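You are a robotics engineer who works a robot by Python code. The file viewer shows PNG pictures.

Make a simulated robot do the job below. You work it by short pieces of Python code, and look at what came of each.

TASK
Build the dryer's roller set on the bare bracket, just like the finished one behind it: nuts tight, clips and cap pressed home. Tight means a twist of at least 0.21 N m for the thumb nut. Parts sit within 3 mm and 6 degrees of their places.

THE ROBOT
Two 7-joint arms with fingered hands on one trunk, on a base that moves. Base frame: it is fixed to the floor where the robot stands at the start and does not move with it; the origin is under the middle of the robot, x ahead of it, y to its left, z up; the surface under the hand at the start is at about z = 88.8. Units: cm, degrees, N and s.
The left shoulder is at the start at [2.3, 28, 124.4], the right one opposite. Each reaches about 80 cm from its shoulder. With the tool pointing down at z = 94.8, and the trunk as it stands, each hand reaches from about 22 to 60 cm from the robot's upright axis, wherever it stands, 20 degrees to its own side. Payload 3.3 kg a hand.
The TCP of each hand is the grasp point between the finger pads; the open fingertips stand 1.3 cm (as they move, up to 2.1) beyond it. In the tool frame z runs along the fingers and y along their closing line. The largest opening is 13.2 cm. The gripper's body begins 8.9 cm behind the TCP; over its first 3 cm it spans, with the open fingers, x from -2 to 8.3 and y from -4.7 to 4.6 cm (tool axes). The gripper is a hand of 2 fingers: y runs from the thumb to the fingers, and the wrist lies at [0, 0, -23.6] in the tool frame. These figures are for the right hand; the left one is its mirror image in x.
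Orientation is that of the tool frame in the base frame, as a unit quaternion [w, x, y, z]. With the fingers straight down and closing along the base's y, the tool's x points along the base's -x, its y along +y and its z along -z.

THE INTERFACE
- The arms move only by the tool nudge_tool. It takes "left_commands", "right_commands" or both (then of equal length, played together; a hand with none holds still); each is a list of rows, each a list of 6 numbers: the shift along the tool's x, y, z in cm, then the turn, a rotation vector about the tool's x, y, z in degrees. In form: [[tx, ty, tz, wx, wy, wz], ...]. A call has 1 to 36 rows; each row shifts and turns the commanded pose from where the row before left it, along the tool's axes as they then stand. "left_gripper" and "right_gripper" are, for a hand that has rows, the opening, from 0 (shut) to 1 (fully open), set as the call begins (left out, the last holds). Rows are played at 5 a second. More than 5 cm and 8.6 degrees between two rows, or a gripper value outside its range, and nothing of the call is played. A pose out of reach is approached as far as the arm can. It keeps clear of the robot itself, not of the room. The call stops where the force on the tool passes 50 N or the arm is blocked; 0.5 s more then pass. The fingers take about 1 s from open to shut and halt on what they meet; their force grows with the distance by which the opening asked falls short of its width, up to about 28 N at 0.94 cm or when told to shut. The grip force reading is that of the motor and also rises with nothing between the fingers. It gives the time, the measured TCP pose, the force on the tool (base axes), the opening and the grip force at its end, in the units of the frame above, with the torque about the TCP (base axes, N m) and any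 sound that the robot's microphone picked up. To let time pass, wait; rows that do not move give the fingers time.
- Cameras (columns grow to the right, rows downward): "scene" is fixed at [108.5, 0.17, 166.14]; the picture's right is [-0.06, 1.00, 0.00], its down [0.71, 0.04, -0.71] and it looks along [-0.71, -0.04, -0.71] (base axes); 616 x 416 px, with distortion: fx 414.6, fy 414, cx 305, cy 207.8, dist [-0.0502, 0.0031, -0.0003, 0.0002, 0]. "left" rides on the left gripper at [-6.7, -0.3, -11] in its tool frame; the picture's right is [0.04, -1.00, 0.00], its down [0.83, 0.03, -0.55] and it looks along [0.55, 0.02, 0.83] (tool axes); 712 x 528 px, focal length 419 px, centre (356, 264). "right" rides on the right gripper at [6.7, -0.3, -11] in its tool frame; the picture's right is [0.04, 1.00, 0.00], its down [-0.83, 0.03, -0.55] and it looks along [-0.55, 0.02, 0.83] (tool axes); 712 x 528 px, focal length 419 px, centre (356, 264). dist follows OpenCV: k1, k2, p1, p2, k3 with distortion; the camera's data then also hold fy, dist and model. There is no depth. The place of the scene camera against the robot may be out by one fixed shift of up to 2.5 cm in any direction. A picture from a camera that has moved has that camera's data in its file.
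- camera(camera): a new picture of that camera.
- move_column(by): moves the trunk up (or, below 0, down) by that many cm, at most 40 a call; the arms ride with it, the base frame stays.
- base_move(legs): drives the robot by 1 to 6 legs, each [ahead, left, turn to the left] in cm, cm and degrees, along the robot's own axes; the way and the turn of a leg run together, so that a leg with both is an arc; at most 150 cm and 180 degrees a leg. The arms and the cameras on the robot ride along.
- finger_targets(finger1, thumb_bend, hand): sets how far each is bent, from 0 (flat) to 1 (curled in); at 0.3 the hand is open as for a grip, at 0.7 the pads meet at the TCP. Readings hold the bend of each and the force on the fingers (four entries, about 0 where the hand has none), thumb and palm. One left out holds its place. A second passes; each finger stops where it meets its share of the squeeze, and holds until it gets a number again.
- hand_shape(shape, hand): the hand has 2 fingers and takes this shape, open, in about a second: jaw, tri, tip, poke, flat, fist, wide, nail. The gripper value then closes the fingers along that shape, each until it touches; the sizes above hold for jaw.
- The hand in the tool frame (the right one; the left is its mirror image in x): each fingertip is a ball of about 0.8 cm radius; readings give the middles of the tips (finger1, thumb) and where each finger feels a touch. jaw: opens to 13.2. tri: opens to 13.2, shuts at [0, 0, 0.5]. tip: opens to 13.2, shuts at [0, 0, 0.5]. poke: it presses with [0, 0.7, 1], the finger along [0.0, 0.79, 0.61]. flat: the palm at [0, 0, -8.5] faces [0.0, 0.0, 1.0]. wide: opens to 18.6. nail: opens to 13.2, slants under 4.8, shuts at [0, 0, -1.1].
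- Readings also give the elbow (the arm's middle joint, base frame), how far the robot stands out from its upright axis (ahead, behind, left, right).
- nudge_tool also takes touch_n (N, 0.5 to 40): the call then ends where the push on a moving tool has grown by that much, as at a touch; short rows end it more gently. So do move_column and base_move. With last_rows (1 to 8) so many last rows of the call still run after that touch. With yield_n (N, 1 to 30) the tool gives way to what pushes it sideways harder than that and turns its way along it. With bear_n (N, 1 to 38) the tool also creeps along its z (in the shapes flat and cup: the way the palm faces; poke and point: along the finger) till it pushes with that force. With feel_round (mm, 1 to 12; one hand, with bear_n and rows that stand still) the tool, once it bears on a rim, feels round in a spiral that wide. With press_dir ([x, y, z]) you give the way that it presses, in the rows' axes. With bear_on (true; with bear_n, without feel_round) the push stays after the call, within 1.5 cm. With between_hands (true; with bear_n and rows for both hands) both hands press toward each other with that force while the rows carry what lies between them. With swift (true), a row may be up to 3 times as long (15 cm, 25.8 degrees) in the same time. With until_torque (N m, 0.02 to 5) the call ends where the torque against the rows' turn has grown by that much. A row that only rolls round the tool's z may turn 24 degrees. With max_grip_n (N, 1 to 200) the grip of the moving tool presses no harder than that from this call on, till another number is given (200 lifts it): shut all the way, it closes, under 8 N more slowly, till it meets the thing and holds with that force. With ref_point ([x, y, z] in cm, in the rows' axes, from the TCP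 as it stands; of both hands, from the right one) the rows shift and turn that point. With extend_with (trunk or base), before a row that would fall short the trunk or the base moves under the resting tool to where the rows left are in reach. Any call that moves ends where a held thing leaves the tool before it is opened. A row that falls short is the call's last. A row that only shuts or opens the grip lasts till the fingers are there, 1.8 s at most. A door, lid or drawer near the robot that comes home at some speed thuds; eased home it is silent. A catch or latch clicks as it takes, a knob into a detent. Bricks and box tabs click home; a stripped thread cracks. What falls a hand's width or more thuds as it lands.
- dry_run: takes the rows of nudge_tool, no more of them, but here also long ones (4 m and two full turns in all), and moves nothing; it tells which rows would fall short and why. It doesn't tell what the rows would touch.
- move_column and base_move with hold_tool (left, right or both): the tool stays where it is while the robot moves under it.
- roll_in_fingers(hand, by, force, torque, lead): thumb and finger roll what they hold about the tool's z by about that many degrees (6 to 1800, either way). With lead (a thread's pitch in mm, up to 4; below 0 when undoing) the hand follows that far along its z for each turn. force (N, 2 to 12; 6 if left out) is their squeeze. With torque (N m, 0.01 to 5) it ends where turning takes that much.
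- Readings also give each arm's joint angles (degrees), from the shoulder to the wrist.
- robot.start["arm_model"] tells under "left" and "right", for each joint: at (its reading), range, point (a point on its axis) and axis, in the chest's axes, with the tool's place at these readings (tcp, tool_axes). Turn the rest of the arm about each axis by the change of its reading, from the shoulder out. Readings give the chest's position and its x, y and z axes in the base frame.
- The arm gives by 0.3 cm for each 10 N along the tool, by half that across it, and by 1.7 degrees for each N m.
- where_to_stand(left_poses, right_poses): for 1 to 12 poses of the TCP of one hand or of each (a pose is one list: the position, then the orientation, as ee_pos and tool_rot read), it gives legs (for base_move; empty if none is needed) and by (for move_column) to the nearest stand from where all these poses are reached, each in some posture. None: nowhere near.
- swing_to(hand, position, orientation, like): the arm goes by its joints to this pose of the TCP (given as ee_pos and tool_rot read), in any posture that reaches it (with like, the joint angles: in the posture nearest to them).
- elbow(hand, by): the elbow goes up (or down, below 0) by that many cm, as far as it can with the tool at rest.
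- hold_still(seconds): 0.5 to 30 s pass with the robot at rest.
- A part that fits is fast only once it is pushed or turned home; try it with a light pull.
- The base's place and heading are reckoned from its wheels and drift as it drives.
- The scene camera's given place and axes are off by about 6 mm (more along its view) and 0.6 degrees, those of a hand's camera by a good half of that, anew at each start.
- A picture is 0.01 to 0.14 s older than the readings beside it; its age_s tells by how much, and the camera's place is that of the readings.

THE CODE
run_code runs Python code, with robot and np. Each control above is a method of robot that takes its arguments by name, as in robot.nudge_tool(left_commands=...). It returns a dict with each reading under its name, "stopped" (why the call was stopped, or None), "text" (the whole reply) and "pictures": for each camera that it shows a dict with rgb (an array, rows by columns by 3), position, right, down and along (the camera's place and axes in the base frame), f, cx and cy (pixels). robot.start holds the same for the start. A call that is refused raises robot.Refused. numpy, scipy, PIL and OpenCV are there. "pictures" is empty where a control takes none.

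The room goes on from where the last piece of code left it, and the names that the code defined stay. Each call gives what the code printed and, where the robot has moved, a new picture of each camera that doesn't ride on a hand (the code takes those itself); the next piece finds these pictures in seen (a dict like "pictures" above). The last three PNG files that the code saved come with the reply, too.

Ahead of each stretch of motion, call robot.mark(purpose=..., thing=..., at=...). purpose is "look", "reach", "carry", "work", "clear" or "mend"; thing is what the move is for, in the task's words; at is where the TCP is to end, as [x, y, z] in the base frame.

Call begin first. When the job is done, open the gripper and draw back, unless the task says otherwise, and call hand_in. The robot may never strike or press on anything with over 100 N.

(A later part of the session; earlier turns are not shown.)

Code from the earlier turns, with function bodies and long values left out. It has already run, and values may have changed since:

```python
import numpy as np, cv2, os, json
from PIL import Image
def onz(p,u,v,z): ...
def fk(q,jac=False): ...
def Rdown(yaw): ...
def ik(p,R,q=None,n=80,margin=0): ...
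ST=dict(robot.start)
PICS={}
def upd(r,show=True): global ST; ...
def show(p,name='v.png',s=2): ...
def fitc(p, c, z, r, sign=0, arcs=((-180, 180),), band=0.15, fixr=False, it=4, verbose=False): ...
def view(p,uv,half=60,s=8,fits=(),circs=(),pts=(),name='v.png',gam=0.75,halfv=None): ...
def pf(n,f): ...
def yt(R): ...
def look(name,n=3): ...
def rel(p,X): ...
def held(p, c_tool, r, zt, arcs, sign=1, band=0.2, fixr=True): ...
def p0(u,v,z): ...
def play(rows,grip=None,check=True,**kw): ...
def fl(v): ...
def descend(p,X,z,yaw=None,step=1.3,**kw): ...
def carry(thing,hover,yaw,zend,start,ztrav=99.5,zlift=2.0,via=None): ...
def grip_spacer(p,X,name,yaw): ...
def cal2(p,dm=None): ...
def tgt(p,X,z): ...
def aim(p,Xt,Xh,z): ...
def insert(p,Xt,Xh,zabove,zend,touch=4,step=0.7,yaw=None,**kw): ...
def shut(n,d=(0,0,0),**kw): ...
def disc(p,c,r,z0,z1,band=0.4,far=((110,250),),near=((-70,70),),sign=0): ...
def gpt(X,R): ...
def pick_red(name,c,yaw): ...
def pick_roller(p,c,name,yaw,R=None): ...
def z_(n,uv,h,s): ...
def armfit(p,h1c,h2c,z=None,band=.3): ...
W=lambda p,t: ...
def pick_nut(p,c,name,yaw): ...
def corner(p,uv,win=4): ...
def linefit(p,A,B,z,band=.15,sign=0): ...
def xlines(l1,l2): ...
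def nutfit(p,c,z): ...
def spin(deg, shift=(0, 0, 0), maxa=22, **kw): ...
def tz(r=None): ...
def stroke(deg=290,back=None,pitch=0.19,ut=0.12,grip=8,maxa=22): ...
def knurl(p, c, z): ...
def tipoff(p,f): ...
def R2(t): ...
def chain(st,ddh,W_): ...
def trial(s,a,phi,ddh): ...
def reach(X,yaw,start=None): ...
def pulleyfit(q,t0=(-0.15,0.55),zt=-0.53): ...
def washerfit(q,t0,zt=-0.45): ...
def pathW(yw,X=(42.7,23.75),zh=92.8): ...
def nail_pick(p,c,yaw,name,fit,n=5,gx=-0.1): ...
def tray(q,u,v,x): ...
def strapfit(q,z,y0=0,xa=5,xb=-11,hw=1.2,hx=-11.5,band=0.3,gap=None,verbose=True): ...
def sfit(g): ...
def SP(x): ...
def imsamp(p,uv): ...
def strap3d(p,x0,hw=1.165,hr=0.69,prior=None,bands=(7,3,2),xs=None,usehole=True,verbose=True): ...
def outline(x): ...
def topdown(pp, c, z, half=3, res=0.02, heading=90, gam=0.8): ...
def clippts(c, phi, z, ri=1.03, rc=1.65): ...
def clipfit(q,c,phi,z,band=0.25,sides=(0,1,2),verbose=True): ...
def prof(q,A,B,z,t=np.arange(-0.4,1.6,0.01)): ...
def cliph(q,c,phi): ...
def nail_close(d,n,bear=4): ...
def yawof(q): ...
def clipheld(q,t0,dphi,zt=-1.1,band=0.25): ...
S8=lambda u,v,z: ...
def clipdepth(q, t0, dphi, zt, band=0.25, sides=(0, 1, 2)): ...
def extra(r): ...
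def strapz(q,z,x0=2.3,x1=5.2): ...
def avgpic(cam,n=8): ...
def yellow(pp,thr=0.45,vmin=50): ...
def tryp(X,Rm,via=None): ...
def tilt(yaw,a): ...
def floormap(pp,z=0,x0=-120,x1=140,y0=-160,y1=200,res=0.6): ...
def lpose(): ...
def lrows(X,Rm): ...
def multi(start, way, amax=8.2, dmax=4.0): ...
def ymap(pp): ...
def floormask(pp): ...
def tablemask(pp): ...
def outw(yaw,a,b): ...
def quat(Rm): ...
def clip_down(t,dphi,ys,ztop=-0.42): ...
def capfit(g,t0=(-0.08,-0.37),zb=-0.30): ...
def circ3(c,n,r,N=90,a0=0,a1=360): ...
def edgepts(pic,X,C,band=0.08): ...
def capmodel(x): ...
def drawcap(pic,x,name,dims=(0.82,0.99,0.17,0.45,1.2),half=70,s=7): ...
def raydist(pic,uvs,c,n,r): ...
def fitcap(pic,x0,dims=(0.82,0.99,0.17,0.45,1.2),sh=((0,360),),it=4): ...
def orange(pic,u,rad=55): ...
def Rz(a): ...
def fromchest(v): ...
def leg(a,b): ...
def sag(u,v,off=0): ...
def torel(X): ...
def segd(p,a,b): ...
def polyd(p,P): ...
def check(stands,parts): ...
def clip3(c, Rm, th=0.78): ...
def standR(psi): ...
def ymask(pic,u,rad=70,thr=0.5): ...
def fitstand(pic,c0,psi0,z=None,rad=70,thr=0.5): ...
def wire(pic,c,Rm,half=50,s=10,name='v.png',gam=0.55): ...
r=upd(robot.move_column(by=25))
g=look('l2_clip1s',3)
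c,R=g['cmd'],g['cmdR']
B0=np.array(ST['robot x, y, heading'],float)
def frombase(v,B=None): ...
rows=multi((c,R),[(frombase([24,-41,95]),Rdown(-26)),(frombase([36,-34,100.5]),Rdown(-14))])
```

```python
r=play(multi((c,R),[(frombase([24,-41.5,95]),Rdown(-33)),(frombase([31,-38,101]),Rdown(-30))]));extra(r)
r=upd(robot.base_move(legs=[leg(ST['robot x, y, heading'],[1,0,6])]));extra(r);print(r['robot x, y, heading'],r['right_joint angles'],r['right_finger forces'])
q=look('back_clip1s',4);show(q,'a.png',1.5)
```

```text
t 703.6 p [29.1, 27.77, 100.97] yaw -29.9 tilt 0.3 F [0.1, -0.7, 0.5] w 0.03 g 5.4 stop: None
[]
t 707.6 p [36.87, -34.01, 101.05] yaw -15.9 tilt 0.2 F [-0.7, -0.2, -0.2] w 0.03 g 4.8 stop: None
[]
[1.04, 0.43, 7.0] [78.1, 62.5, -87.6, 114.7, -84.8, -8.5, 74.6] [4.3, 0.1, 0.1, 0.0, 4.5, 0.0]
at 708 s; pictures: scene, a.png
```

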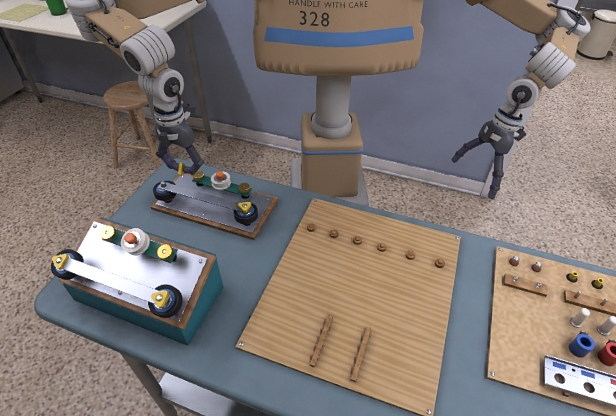

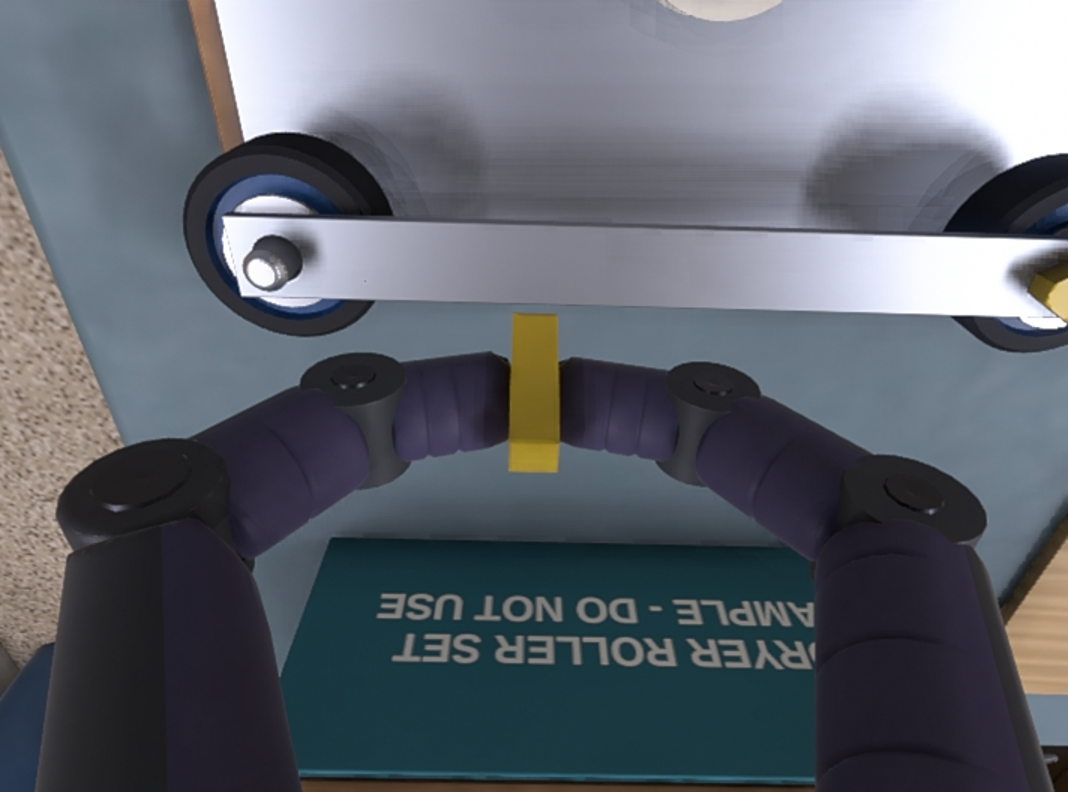

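```python
X=onz(q,260/1.5,272/1.5,95.85);print('post tip',X)
f1=fitc(q,X,93.75,2.89,band=0.25,arcs=((60,300),));pf('roller',f1)
f2=fitc(q,X,95.85,0.36,band=0.12,sign=-1);pf('tip',f2)
E=[onz(q,u/1.5,v/1.5,94.7) for u,v in ((240,297),(700,308),(1040,317),(224,214),(700,227),(1040,237))];print(np.round(E,2))
print('heading',np.degrees(np.arctan2(*(E[2]-E[0])[1::-1])),np.degrees(np.arctan2(*(E[5]-E[3])[1::-1])))
print('foot',onz(q,330/1.5,538/1.5,88.03),onz(q,780/1.5,548/1.5,88.03))
print('top edge of stand',[np.round(onz(q,500/1.5,778/1.5,z),1) for z in (98,102,106)])
```

```text
post tip [ 35.11 -41.35  95.85]
roller [ 35.23 -41.44  93.75] r 2.905 inl 0.93
tip [ 35.13 -41.35  95.85] r 0.366 inl 0.93
[[ 36.01 -42.91  94.7 ]
 [ 39.5  -29.91  94.7 ]
 [ 42.15 -20.15  94.7 ]
 [ 33.69 -42.15  94.7 ]
 [ 37.06 -29.68  94.7 ]
 [ 39.53 -20.63  94.7 ]]
heading 74.90051035321703 74.80567380792542
foot [ 51.92 -49.06  88.03] [ 58.21 -25.96  88.03]
top edge of stand [array([ 58.2, -41. ,  98. ]), array([ 50.1, -38.5, 102. ]), array([ 41.9, -36.1, 106. ])]
at 708 s; pictures: none, as the robot has not moved
```

```python
PA2=np.array([35.16,-41.38,95.85]);HS=74.85;YA=HS-90;RA=Rdown(YA);SP=np.array([43.7,-34.0])
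robot.mark(purpose='carry',thing='yellow clip',at=fl([SP[0],SP[1],88.05]))
c,R=q['cmd'],q['cmdR']
r=play(multi((c,R),[(np.r_[SP-[2.2,0],99],RA),(np.r_[SP,94],RA),(np.r_[SP,88.9],RA)]));extra(r)
r=play([[0,0,0.3,0,0,0],[0,0,0.25,0,0,0]]+[[0,0,0.12,0,0,0]]*4,touch_n=2);extra(r);print(r['right_finger forces'],r.get('right_touch'))
g=look('s_clip1s',3);view(g,[356,265],half=130,s=4,name='v.png',halfv=100,gam=0.7);print(g['T'],g['cmd'])
```

```text
t 709.9 p [43.77, -34.01, 88.93] yaw -15.4 tilt 0.2 F [-0.8, 0.4, 0.0] w 0.02 g 5.3 stop: None
[]
t 711.6 p [43.7, -34.11, 88.05] yaw -15.4 tilt 0.3 F [-0.6, -0.4, 0.6] w 0.03 g 4.9 stop: stopped in row 6 (right hand): the force on the tool changed by as much as was asked; the commanded pose now lies on the row's line, as far along as the tool got
["stopped in row 6 (right hand): the force on the tool changed by as much as was asked; the commanded pose now lies on the row's line, as far along as the tool got"]
[4.8, 0.0, 0.1, 0.0, 4.8, 0.0] [[0.11, 0.14, -0.21], [0.16, -0.66, -0.53]]
[ 43.67 -34.07  88.  ] [ 43.7  -34.    88.02]
at 712 s; pictures: scene, v.png
```

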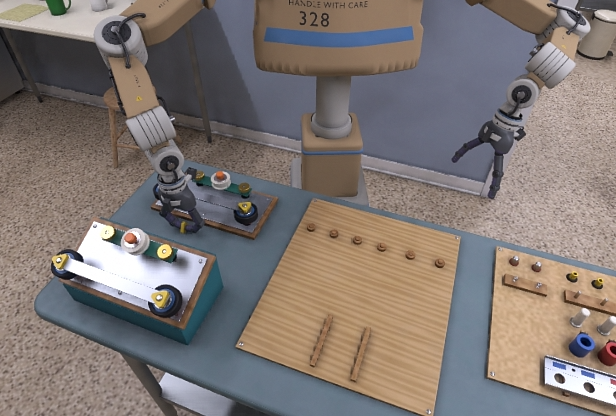

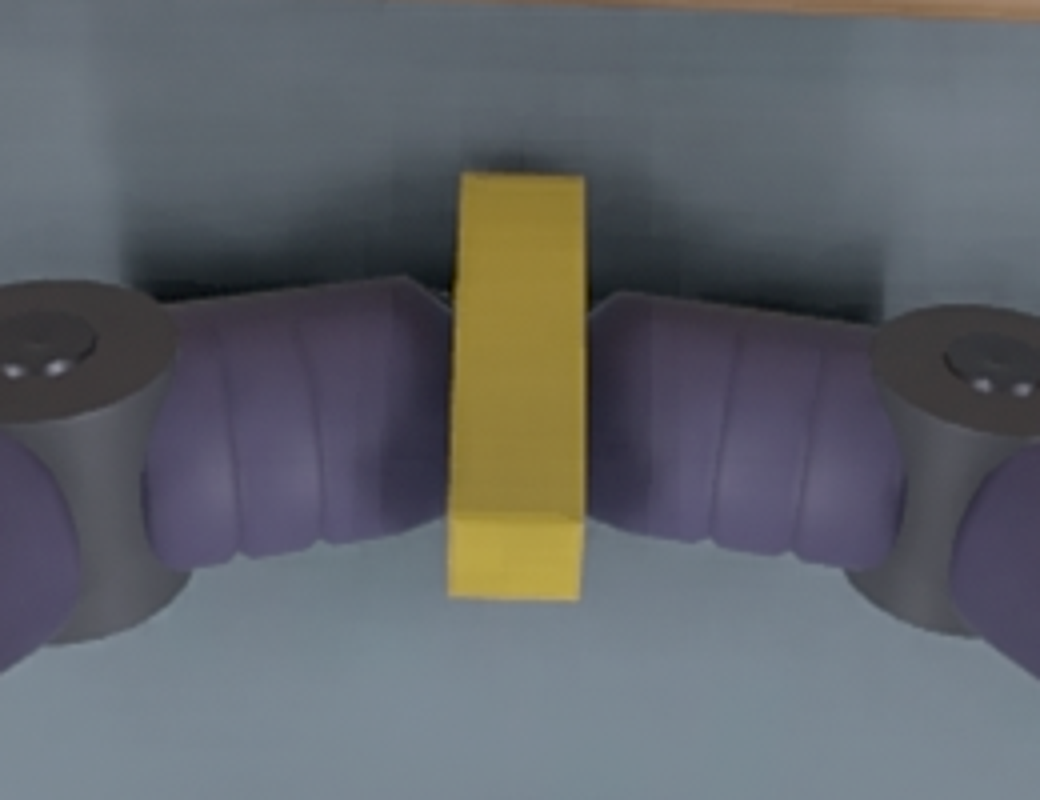

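```python
r=play([[0]*6]*3,grip=3.7/13.2);print(r['right_fingertips'])
g=look('o_clip1s',3)
cs,psi=fitstand(g,W(g,[-0.1,-0.27,-1.08]),HS,z=88.03+1.083,thr=0.45);view(g,[356,265],half=130,s=4,name='a.png',halfv=100,gam=0.7)
tt=rel(g,cs)
if abs(tt[1]+0.27)<0.35 and abs((psi-HS+90)%180-90)<12:
    robot.mark(purpose='work',thing='yellow clip',at=fl(g['cmd']+RA@[0,-3.0,-1.25]))
    pad=ST['right_fingertips'][0][1]-0.72;d=float(pad-(tt[1]+0.39));print(d)
    r=play([[0,-0.2*d,-0.8,0,0,0],[0,-0.5*d,-0.4,0,0,0],[0,-0.3*d,0,0,0,0]]+[[0,-0.3,0,0,0,0]]*4);extra(r)
    g=look('t_clip1s',3);view(g,[356,265],half=130,s=4,name='v.png',halfv=100,gam=0.7)
```

```text
t 713.4 p [43.7, -34.13, 88.04] yaw -15.4 tilt 0.3 F [0.3, 0.6, -0.3] w 3.61 g 0.1 stop: None
[[0.05, 2.62, -0.99], [-0.04, -2.67, -1.1]]
centre [ 43.73 -34.39  89.11] rel [-0.12 -0.27 -1.13] psi 74.5 rms 2.15
1.7844032233143645
t 715.3 p [42.88, -36.94, 89.35] yaw -15.4 tilt 0.3 F [-0.3, 0.3, -0.1] w 3.61 g 0.2 stop: None
[]
at 715 s; pictures: scene, a.png, v.png
```

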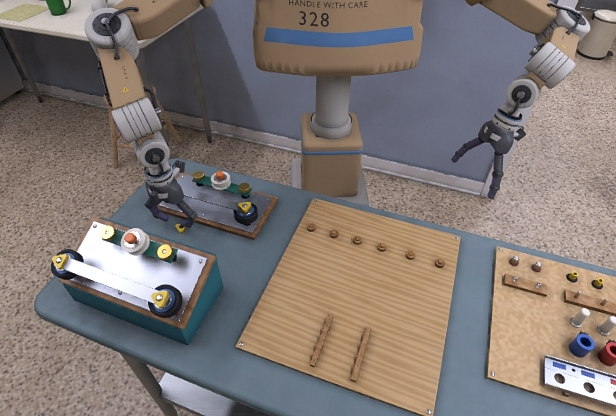

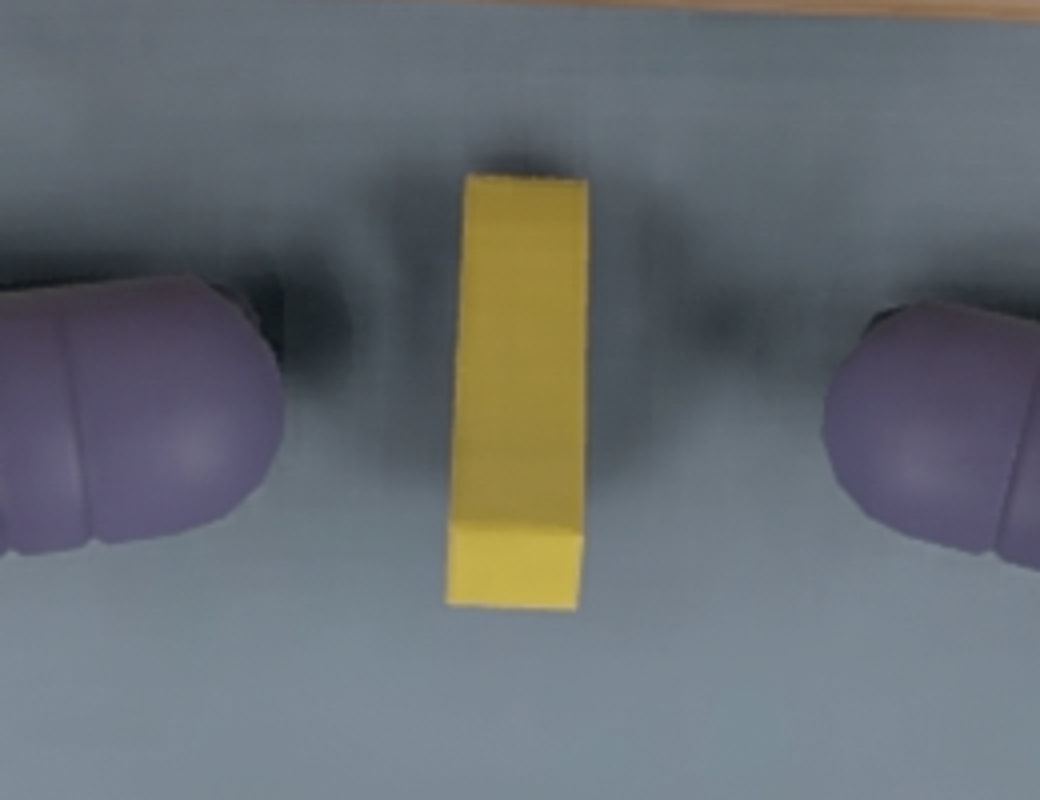

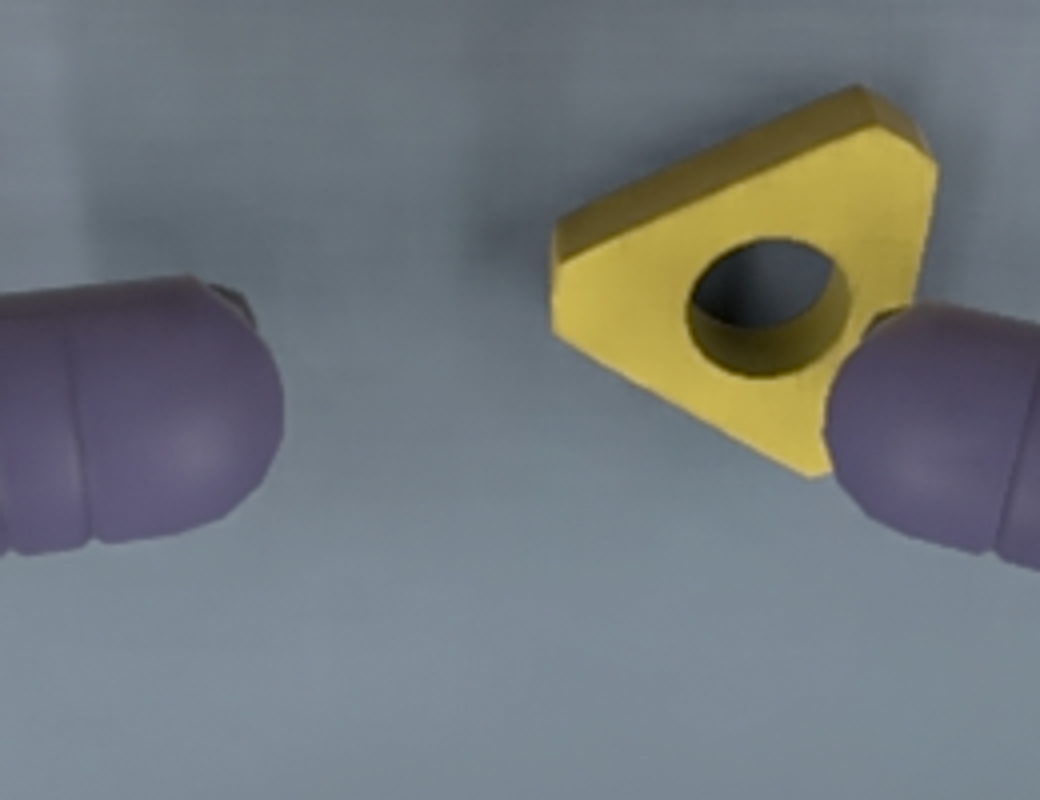

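```python
X=onz(g,356-130+768/4,265-100+308/4,88.81);fh,phi=clipfit(g,X,HS+180,88.81,band=0.15);t=rel(g,fh['c']);dphi=(phi-yawof(g)+180)%360-180;print(t,dphi)
robot.mark(purpose='reach',thing='yellow clip',at=fl(np.r_[fh['c'][:2],88.32]))
dp=(dphi+90);d=np.array([t[0]+0.1,t[1]-0.24,t[2]+0.40]);print(d,dp)
r=play([[float(d[0]*.55),float(d[1]*.55),0,0,0,float(-dp)],[float(d[0]*.45),float(d[1]*.45),float(d[2]*0.25),0,0,0],[0,0,float(d[2]*0.5),0,0,0],[0,0,float(d[2]*0.25),0,0,0]])
g=look('g_clip1t',4);t,dphi,fh=clipdepth(g,[-0.1,0.24,-0.4],-90,-0.4);print(W(g,t),g['T'],g['cmd'],ST['right_fingertips'])
view(g,fh['uv'],half=130,s=4,fits=[fh],name='v.png',halfv=100)
for k in ('c_clip1b','c_clip2','l_clip2','h_postB_clip','l_clip1c'):
    print(k,end=' ');clipdepth(PICS[k],[-0.1,0.1 if 'clip2' in k or 'postB' in k else -0.45,-0.45],-90 if 'clip2' in k or 'postB' in k else 90,-0.45)
```

```text
hole [ 43.51 -35.36  88.81] rel [-0.1   1.64  0.47] r 0.626 inl 1.00 phi [254.  253.2 253.8] ri [1.08 1.07 1.08]
[-0.1   1.64  0.47] -90.85460908140573
[0.   1.4  0.87] -0.8546090814057266
t 716.5 p [43.27, -35.55, 88.42] yaw -15.9 tilt 0.4 F [-0.8, 0.3, -0.9] w 3.61 g 0.0 stop: None
clip top [-0.13  0.23 -0.42] dphi -90.3 ri [1.09 1.08 1.08] r 0.627 inl 1.00
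[ 43.5  -35.33  88.76] [ 43.31 -35.53  88.35] [ 43.35 -35.61  88.34] [[0.05, 2.62, -0.99], [-0.04, -2.67, -1.1]]
c_clip1b Traceback (most recent call last):
  File "code258", line 8, in <module>
    print(k,end=' ');clipdepth(PICS[k],[-0.1,0.1 if 'clip2' in k or 'postB' in k else -0.45,-0.45],-90 if 'clip2' in k or 'postB' in k else 90,-0.45)
                     ~~~~~~~~~^^^^^^^^^^^^^^^^^^^^^^^^^^^^^^^^^^^^^^^^^^^^^^^^^^^^^^^^^^^^^^^^^^^^^^^^^^^^^^^^^^^^^^^^^^^^^^^^^^^^^^^^^^^^^^^^^^^^^^^
  File "code169", line 4, in clipdepth
    X=W(q,[t0[0],t0[1],zt]);fh=fitc(q,X,X[2],0.628,band=band,sign=1);phi=yawof(q)+dphi;P=clippts(fh['c'],phi,X[2],1.083,1.66);ds=[];an=[]
  File "code62", line 7, in <lambda>
    W=lambda p,t:p['T']+p['TR']@np.array(t)
                 ~^^^^^
KeyError: 'T'
at 716 s; pictures: scene, v.png
```

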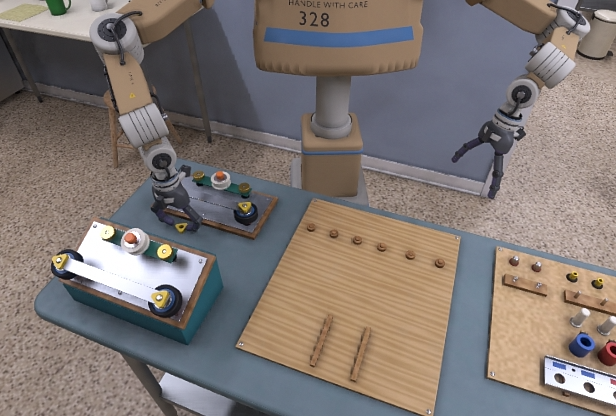

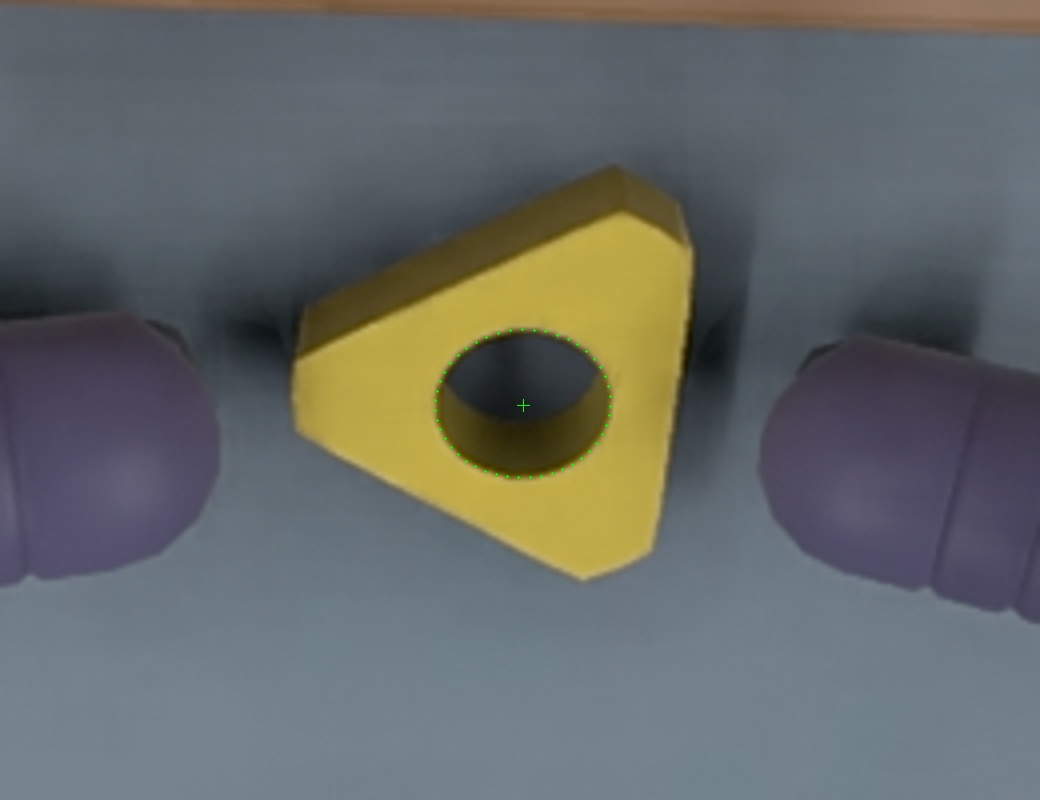

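```python
for k in ('c_clip1b','l_clip1c','h_postA_clip2','c_clip2','l_clip2','h_postB_clip','c_clip1f','l_clip1f'):
    pic=dict(PICS[k])
    try:
        if 'T' not in pic: pic=cal2(pic)
        two='clip2'==k[2:] or 'postB' in k
        print(k,end=' ');clipdepth(pic,[-0.1,0.1 if two else -0.45,-0.45],-90 if two else 90,-0.45)
    except Exception as e: print(k,repr(e))
```

```text
c_clip1b clip top [-0.16 -0.46 -0.38] dphi 90.4 ri [1.08 1.03 1.07] r 0.622 inl 1.00
l_clip1c clip top [-0.04 -0.47 -0.53] dphi 90.1 ri [1.07 1.12 1.07] r 0.624 inl 1.00
h_postA_clip2 clip top [-0.17 -0.47 -0.33] dphi 90.6 ri [1.09 1.02 1.08] r 0.630 inl 0.77
c_clip2 clip top [-0.11  0.1  -0.3 ] dphi -90.4 ri [1.1  1.03 1.09] r 0.636 inl 0.99
l_clip2 clip top [-0.11  0.14 -0.26] dphi -91.6 ri [1.12 1.01 1.05] r 0.644 inl 0.78
h_postB_clip clip top [-0.16  0.1  -0.2 ] dphi -90.3 ri [1.08 1.04 1.1 ] r 0.632 inl 0.87
c_clip1f clip top [-0.14 -0.49 -0.43] dphi 90.3 ri [1.09 1.08 1.08] r 0.631 inl 0.96
l_clip1f clip top [-0.13 -0.46 -0.43] dphi 90.7 ri [1.09 1.09 1.06] r 0.629 inl 0.90
at 716 s; pictures: none, as the robot has not moved
```

```python
r=upd(robot.nudge_tool(right_commands=[[-0.02,-0.03,0.06,0,0,0]]+[[0]*6]*7,right_gripper=0,max_grip_n=3.5));print(r['right_fingertips'],r['right_finger forces'],r.get('right_touch'))
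g=look('c_clip1t',3);t,dphi,fh=clipdepth(g,[-0.1,0.1,-0.48],-90,-0.48)
robot.mark(purpose='carry',thing='yellow clip',at=fl([35.1,-41.5,95.1]))
r=play([[0,0,-0.5,0,0,0],[0,0,-1.0,0,0,0]]);print(r['right_fingertips'],r['right_finger forces'],r.get('right_touch'))
g=look('l_clip1t',3);t,dphi,fh=clipdepth(g,t,dphi,t[2])
view(g,fh['uv'],half=130,s=4,fits=[fh],name='v.png',halfv=100)
```

```text
t 719.0 p [43.29, -35.69, 88.15] yaw -15.9 tilt 0.3 F [0.1, -0.3, 1.9] w 1.84 g 4.0 stop: None
[[-0.04, 1.7, -0.97], [0.02, -2.09, -1.07]] [4.6, 0.0, 0.0, 0.1, 4.4, 0.1] [[0.16, 1.24, -0.3], [-0.13, -1.57, -0.3]]
clip top [-0.18  0.1  -0.3 ] dphi -89.9 ri [1.1  1.03 1.09] r 0.633 inl 1.00
t 719.9 p [43.39, -35.66, 89.79] yaw -15.9 tilt 0.3 F [-0.6, 0.1, 0.3] w 1.85 g 3.4 stop: None
[[-0.02, 1.74, -0.93], [0.02, -2.09, -1.07]] [4.2, 0.1, 0.1, 0.1, 3.9, 0.0] [[0.13, 1.13, -0.21], [0.04, -1.5, -0.29]]
clip top [-0.23  0.14 -0.17] dphi -89.2 ri [1.1  1.04 1.08] r 0.633 inl 0.90
at 720 s; pictures: scene, v.png
```

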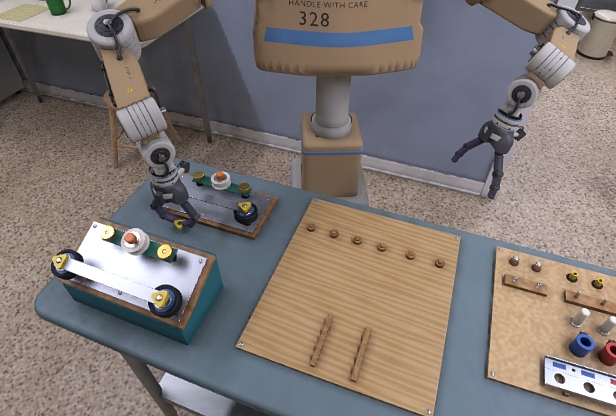

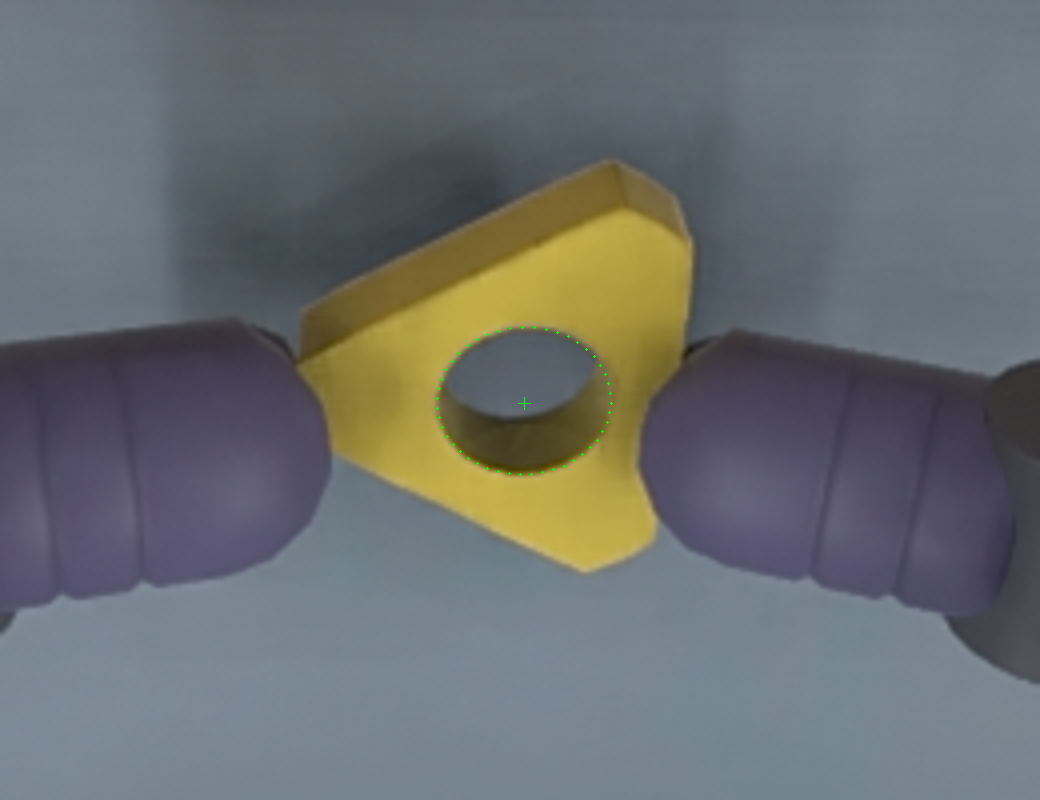

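```python
TC=np.array([-0.13,0.12,0]);h=np.r_[PA2[:2],96.9]-RA@TC;c,R=g['cmd'],g['cmdR']
rows=multi((c,R),[(c+[-0.5,-0.3,4],RA),(np.r_[c[:2]*0.55+h[:2]*0.45,97.2],RA),(h+[0.8,0.5,0.4],RA),(h,RA)]);print(len(rows))
r=play(rows);extra(r);print(r['right_fingertips'],r['right_finger forces'],r.get('right_touch'))
q=look('h_postA_clip4',3);view(q,[356,250],half=130,s=4,name='v.png',halfv=110)
```

```text
6
t 722.2 p [35.04, -41.44, 96.9] yaw -14.9 tilt 0.1 F [1.5, -0.3, 0.5] w 1.88 g 3.8 stop: None
[]
[[-0.01, 1.57, -0.97], [0.02, -2.09, -1.07]] [4.1, 0.0, 0.0, 0.0, 4.2, 0.0] [[0.07, 1.09, -0.32], [-0.07, -1.63, -0.3]]
at 722 s; pictures: scene, v.png
```

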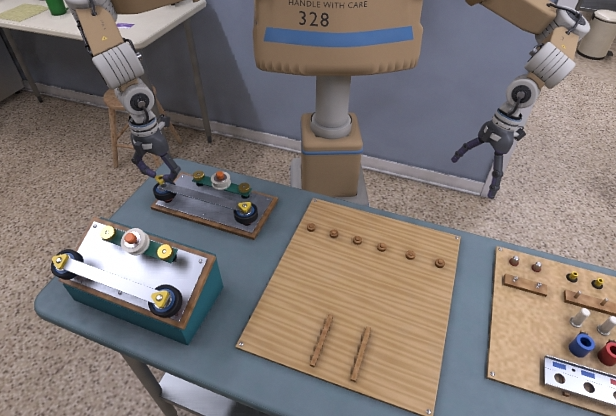

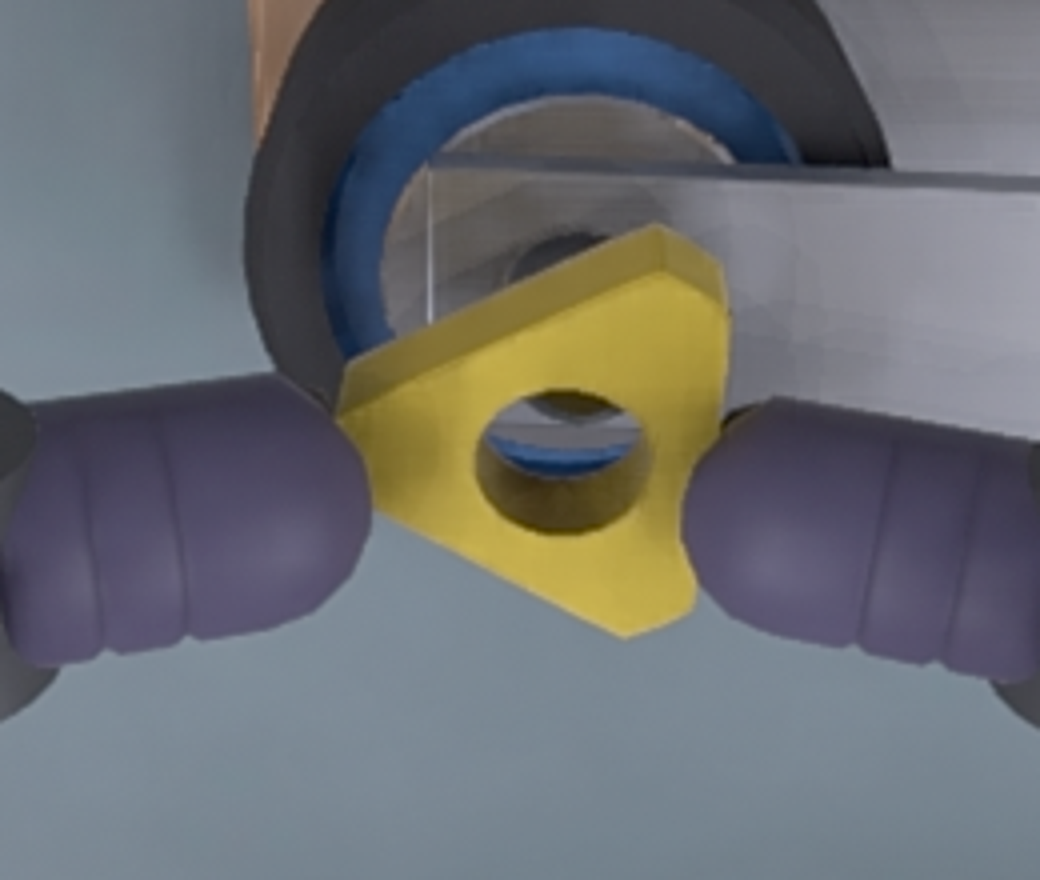

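```python
t,dphi,fh=clipdepth(q,[-0.13,0.12,-0.4],-90,-0.4,sides=(0,2))
fhh=held(q,[-0.13,0.12],0.628,-0.42,((-180,180),),sign=0,band=0.12);print('hole',fhh['t'],fhh['inl'])
f1=fitc(q,PA2,93.75,2.89,band=0.15,arcs=((-120,-60),(40,65)),fixr=True);pf('roller',f1)
f2=fitc(q,PA2,94.7,0.69,band=0.12,arcs=((-60,20),),fixr=True,sign=1);pf('strap hole',f2)
f3=fitc(q,PA2,95.65,0.6,band=0.12,arcs=((140,220),),fixr=True,sign=1);pf('post',f3)
f4=fitc(q,PA2,93.75,2.25,band=0.2,arcs=((-100,50),),sign=-1);pf('blue',f4)
for f in (f1,f2,f3,f4): print(np.round(rel(q,f['c']),2))
print(np.round(rel(q,PA2),2),yawof(q)+dphi+360,q['T'],q['cmd'])
E=[onz(q,226+u/4,140+v/4,94.7) for u,v in ((435,167),(1035,190))];print(np.degrees(np.arctan2(*(E[1]-E[0])[1::-1])))
view(q,[356,230],half=110,s=5,name='v.png',halfv=100,fits=[fhh,f1,f2,f3,f4])
```

```text
clip top [-0.13  0.06 -0.35] dphi -90.7 ri [1.07 1.1 ] r 0.628 inl 0.90
hole [-0.09  0.06 -0.42] 0.9777777777777777
roller [ 35.13 -41.22  93.75] r 2.890 inl 0.36
strap hole [ 35.17 -41.15  94.7 ] r 0.690 inl 0.65
post [ 35.11 -41.53  95.65] r 0.600 inl 0.65
blue [ 35.33 -41.23  93.75] r 2.247 inl 0.76
[-0.1   0.18  3.03]
[-0.12  0.25  2.08]
[-0.16 -0.12  1.13]
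[-0.3   0.22  3.03]
[-0.16  0.03  0.93] 254.36063343899716 [ 35.   -41.37  96.78] [ 35.03 -41.42  96.93]
75.08363220694656
at 722 s; pictures: v.png
```

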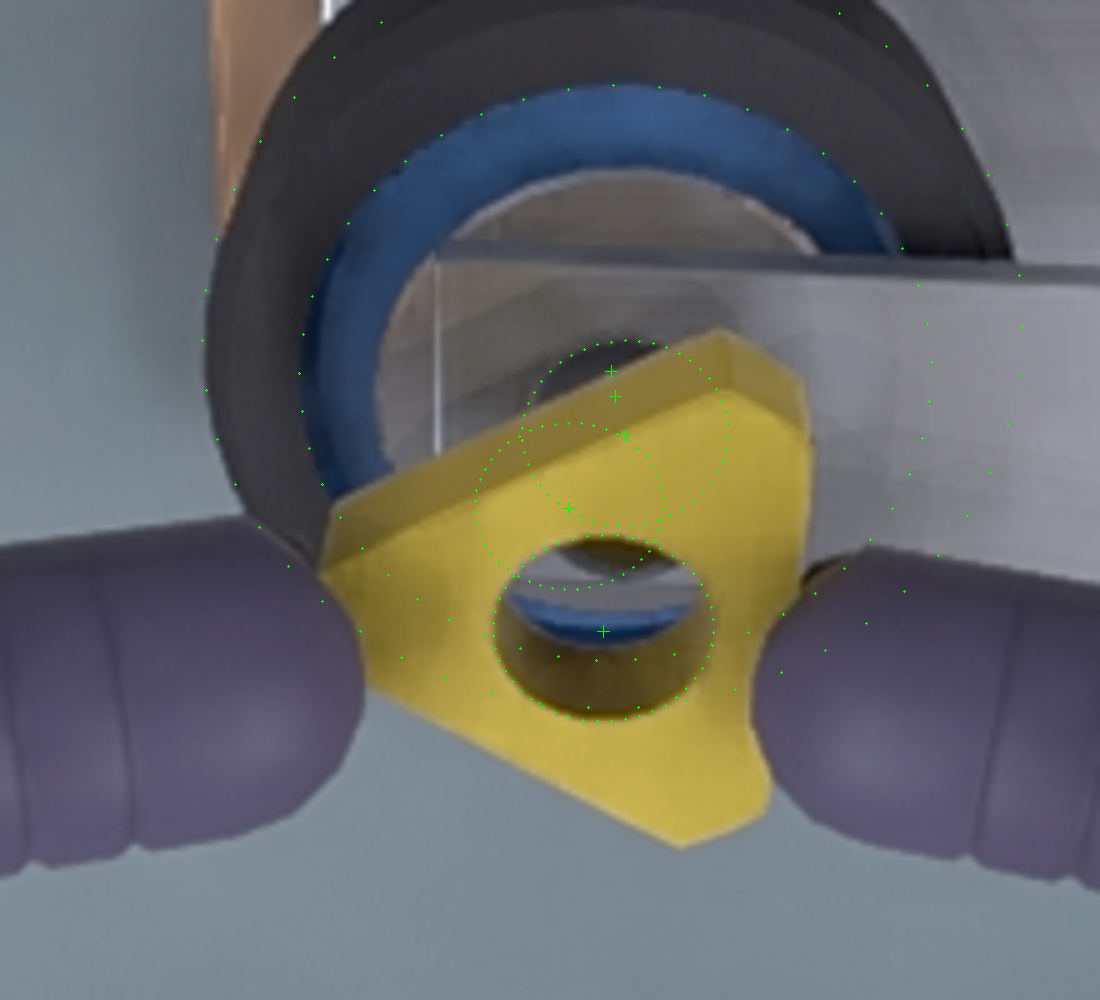

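```python
f3=fitc(q,W(q,[-0.12,0.22,1.13]),95.65,0.6,band=0.06,arcs=((150,210),),fixr=True,sign=1,it=3);print(np.round(rel(q,f3['c']),2),f3['inl'])
robot.mark(purpose='work',thing='yellow clip',at=fl([35.1,-41.3,95.05]))
rows=[[-0.01,0.14,0.4,0,0,-0.6]]+[[0,0,0.3,0,0,0]]*4+[[0,0,0.13,0,0,0]]*6
r=play(rows,touch_n=7);extra(r);print(r['right_fingertips'],r['right_finger forces'],r.get('right_touch'))
q=look('s_postA_clip4',3);view(q,[356,250],half=130,s=4,name='v.png',halfv=110);print(q['T'],q['cmd'])
```

```text
[-0.06  0.24  1.13] 0.7333333333333333
t 724.9 p [35.07, -41.26, 94.95] yaw -14.5 tilt 0.3 F [0.0, -0.3, 1.5] w 1.91 g 3.5 stop: stopped in row 11 (right hand): the force on the tool changed by as much as was asked; the commanded pose now lies on the row's line, as far along as the tool got
["stopped in row 11 (right hand): the force on the tool changed by as much as was asked; the commanded pose now lies on the row's line, as far along as the tool got"]
[[0.05, 1.63, -1.1], [0.02, -2.09, -1.07]] [3.9, 0.0, 0.0, 0.1, 4.0, 0.0] [[0.07, 1.09, -0.37], [-0.01, -1.61, -0.37]]
[ 35.09 -41.34  95.01] [ 35.1  -41.34  94.95]
at 725 s; pictures: scene, v.png
```

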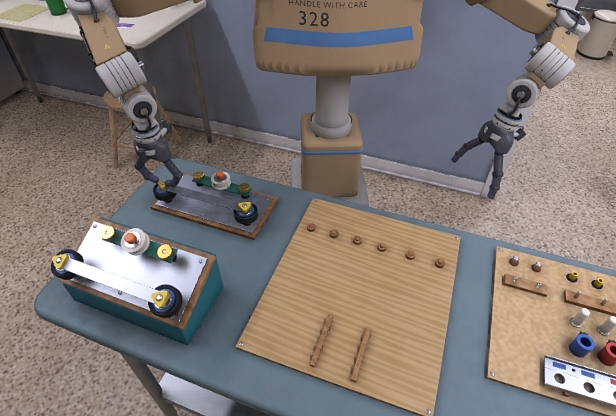

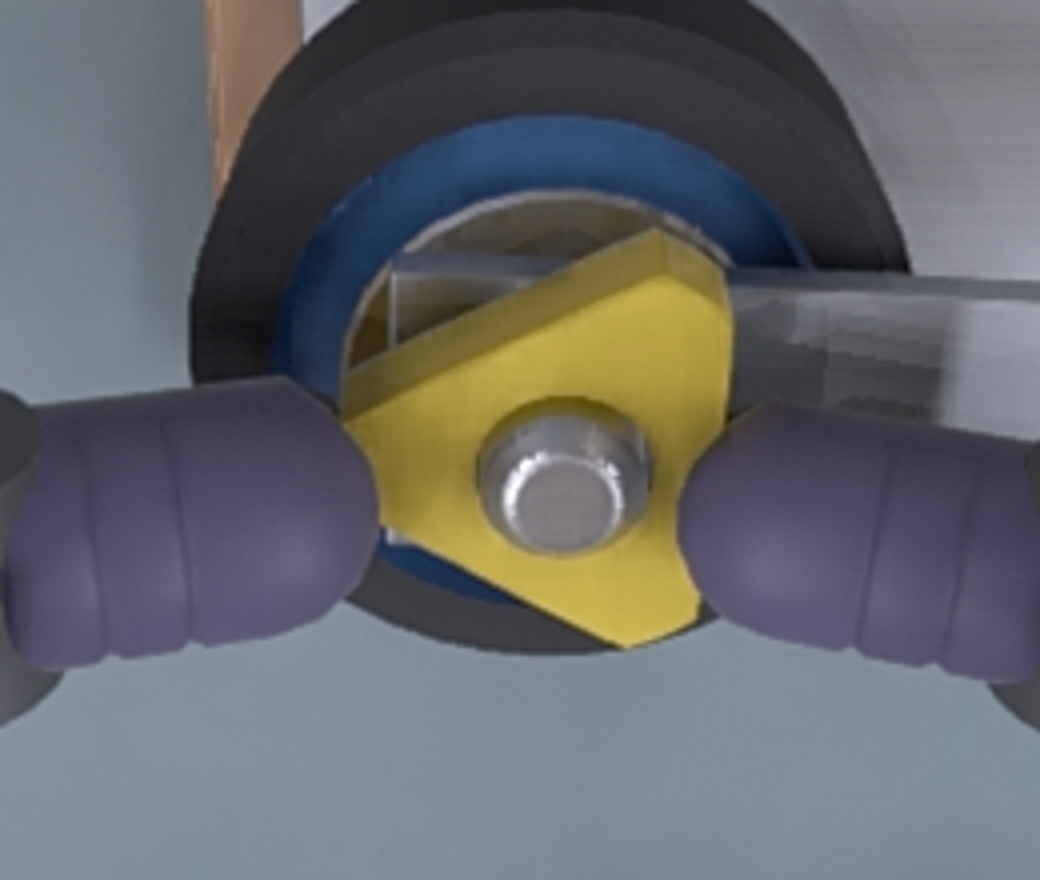

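```python
r=play([[0,0,-0.1,0,0,0],[0]*6,[0,0,-0.4,0,0,0],[0,0.1,-0.5,0,0,0]],grip=2.9/13.2);extra(r)
q1=look('o_postA_clip4',4)
r=play([[0]*6]*3,grip=1.05/13.2,max_grip_n=200);print(r['right_fingertips'],r['right_finger forces'])
q2=look('o2_postA_clip4',3)
t,dphi,fh=clipdepth(q1,rel(q1,[35.2,-41.25,95.5]),-90,rel(q1,[35.2,-41.25,95.5])[2],band=0.1)
ft=fitc(q1,fh['c'],95.85,0.36,band=0.15,sign=1);pf('tip',ft);print(rel(q2,ft['c']),q2['T'],q2['cmd'])
a=view(q1,[356,245],half=90,s=4,name=None,halfv=90,fits=[ft]);b=view(q2,[356,245],half=90,s=4,name=None,halfv=90);Image.fromarray(np.concatenate([a,b],1)).save('v.png')
```

```text
t 726.2 p [35.13, -41.2, 95.91] yaw -14.5 tilt 0.2 F [0.4, -0.4, -0.2] w 2.89 g 0.0 stop: None
[]
t 727.5 p [35.12, -41.22, 95.9] yaw -14.5 tilt 0.2 F [-0.2, 0.5, 0.8] w 1.05 g 0.2 stop: None
[[0.02, 1.28, -1.13], [0.03, -1.39, -1.11]] [0.0, 0.0, 0.1, 0.0, 0.0, 0.0]
clip top [0.05 0.02 0.17] dphi -89.0 ri [1.04 1.03 1.11] r 0.652 inl 0.77
tip [ 35.13 -41.17  95.85] r 0.348 inl 0.79
[-0.1   0.06  0.08] [ 35.02 -41.21  95.93] [ 35.12 -41.2   95.92]
at 728 s; pictures: scene, v.png
```

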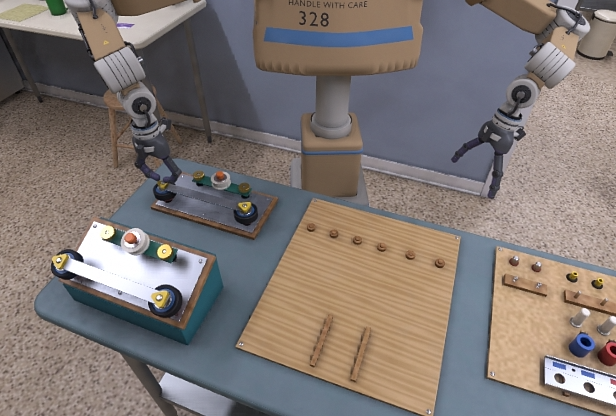

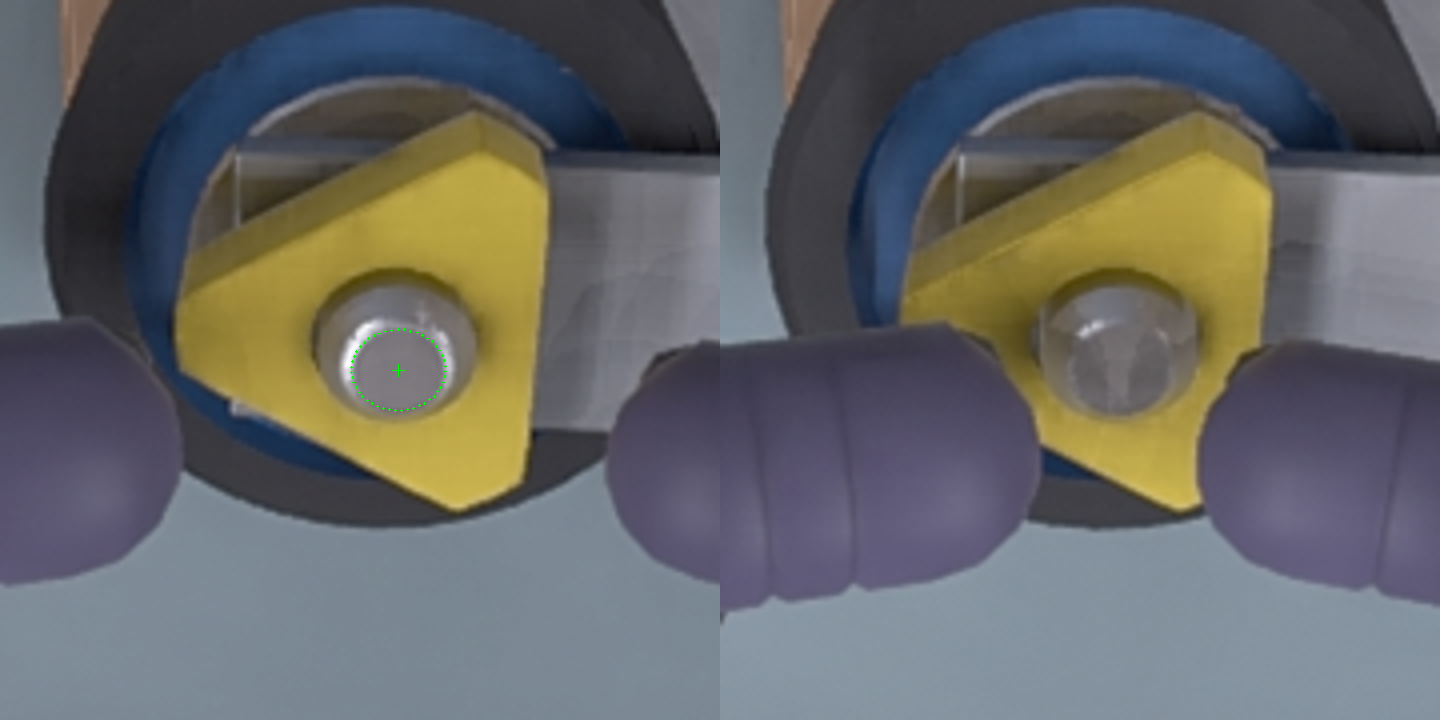

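```python
r=play([[0,0.03,0.45,0,0,0]]+[[0,0,0.12,0,0,0]]*11,touch_n=14);extra(r);print(r['right_fingertips'],r['right_finger forces'],r.get('right_touch'))
q=look('p_postA_clip4',3);view(q,[356,250],half=110,s=5,name='v.png',halfv=90);print(q['T'],q['cmd'])
```

```text
t 730.2 p [35.23, -41.11, 95.15] yaw -14.5 tilt 0.1 F [0.7, 0.2, 4.7] w 0.99 g 0.0 stop: stopped in row 11 (right hand): the force on the tool changed by as much as was asked; the commanded pose now lies on the row's line, as far along as the tool got
["stopped in row 11 (right hand): the force on the tool changed by as much as was asked; the commanded pose now lies on the row's line, as far along as the tool got"]
[[0.02, 1.28, -1.13], [-0.07, -1.23, -1.08]] [2.5, 0.0, 0.0, 0.1, 3.4, 0.0] [[0.04, 0.98, -0.38], [-0.17, -0.93, -0.35]]
[ 35.13 -41.16  95.02] [ 35.07 -41.2   94.96]
at 730 s; pictures: scene, v.png
```

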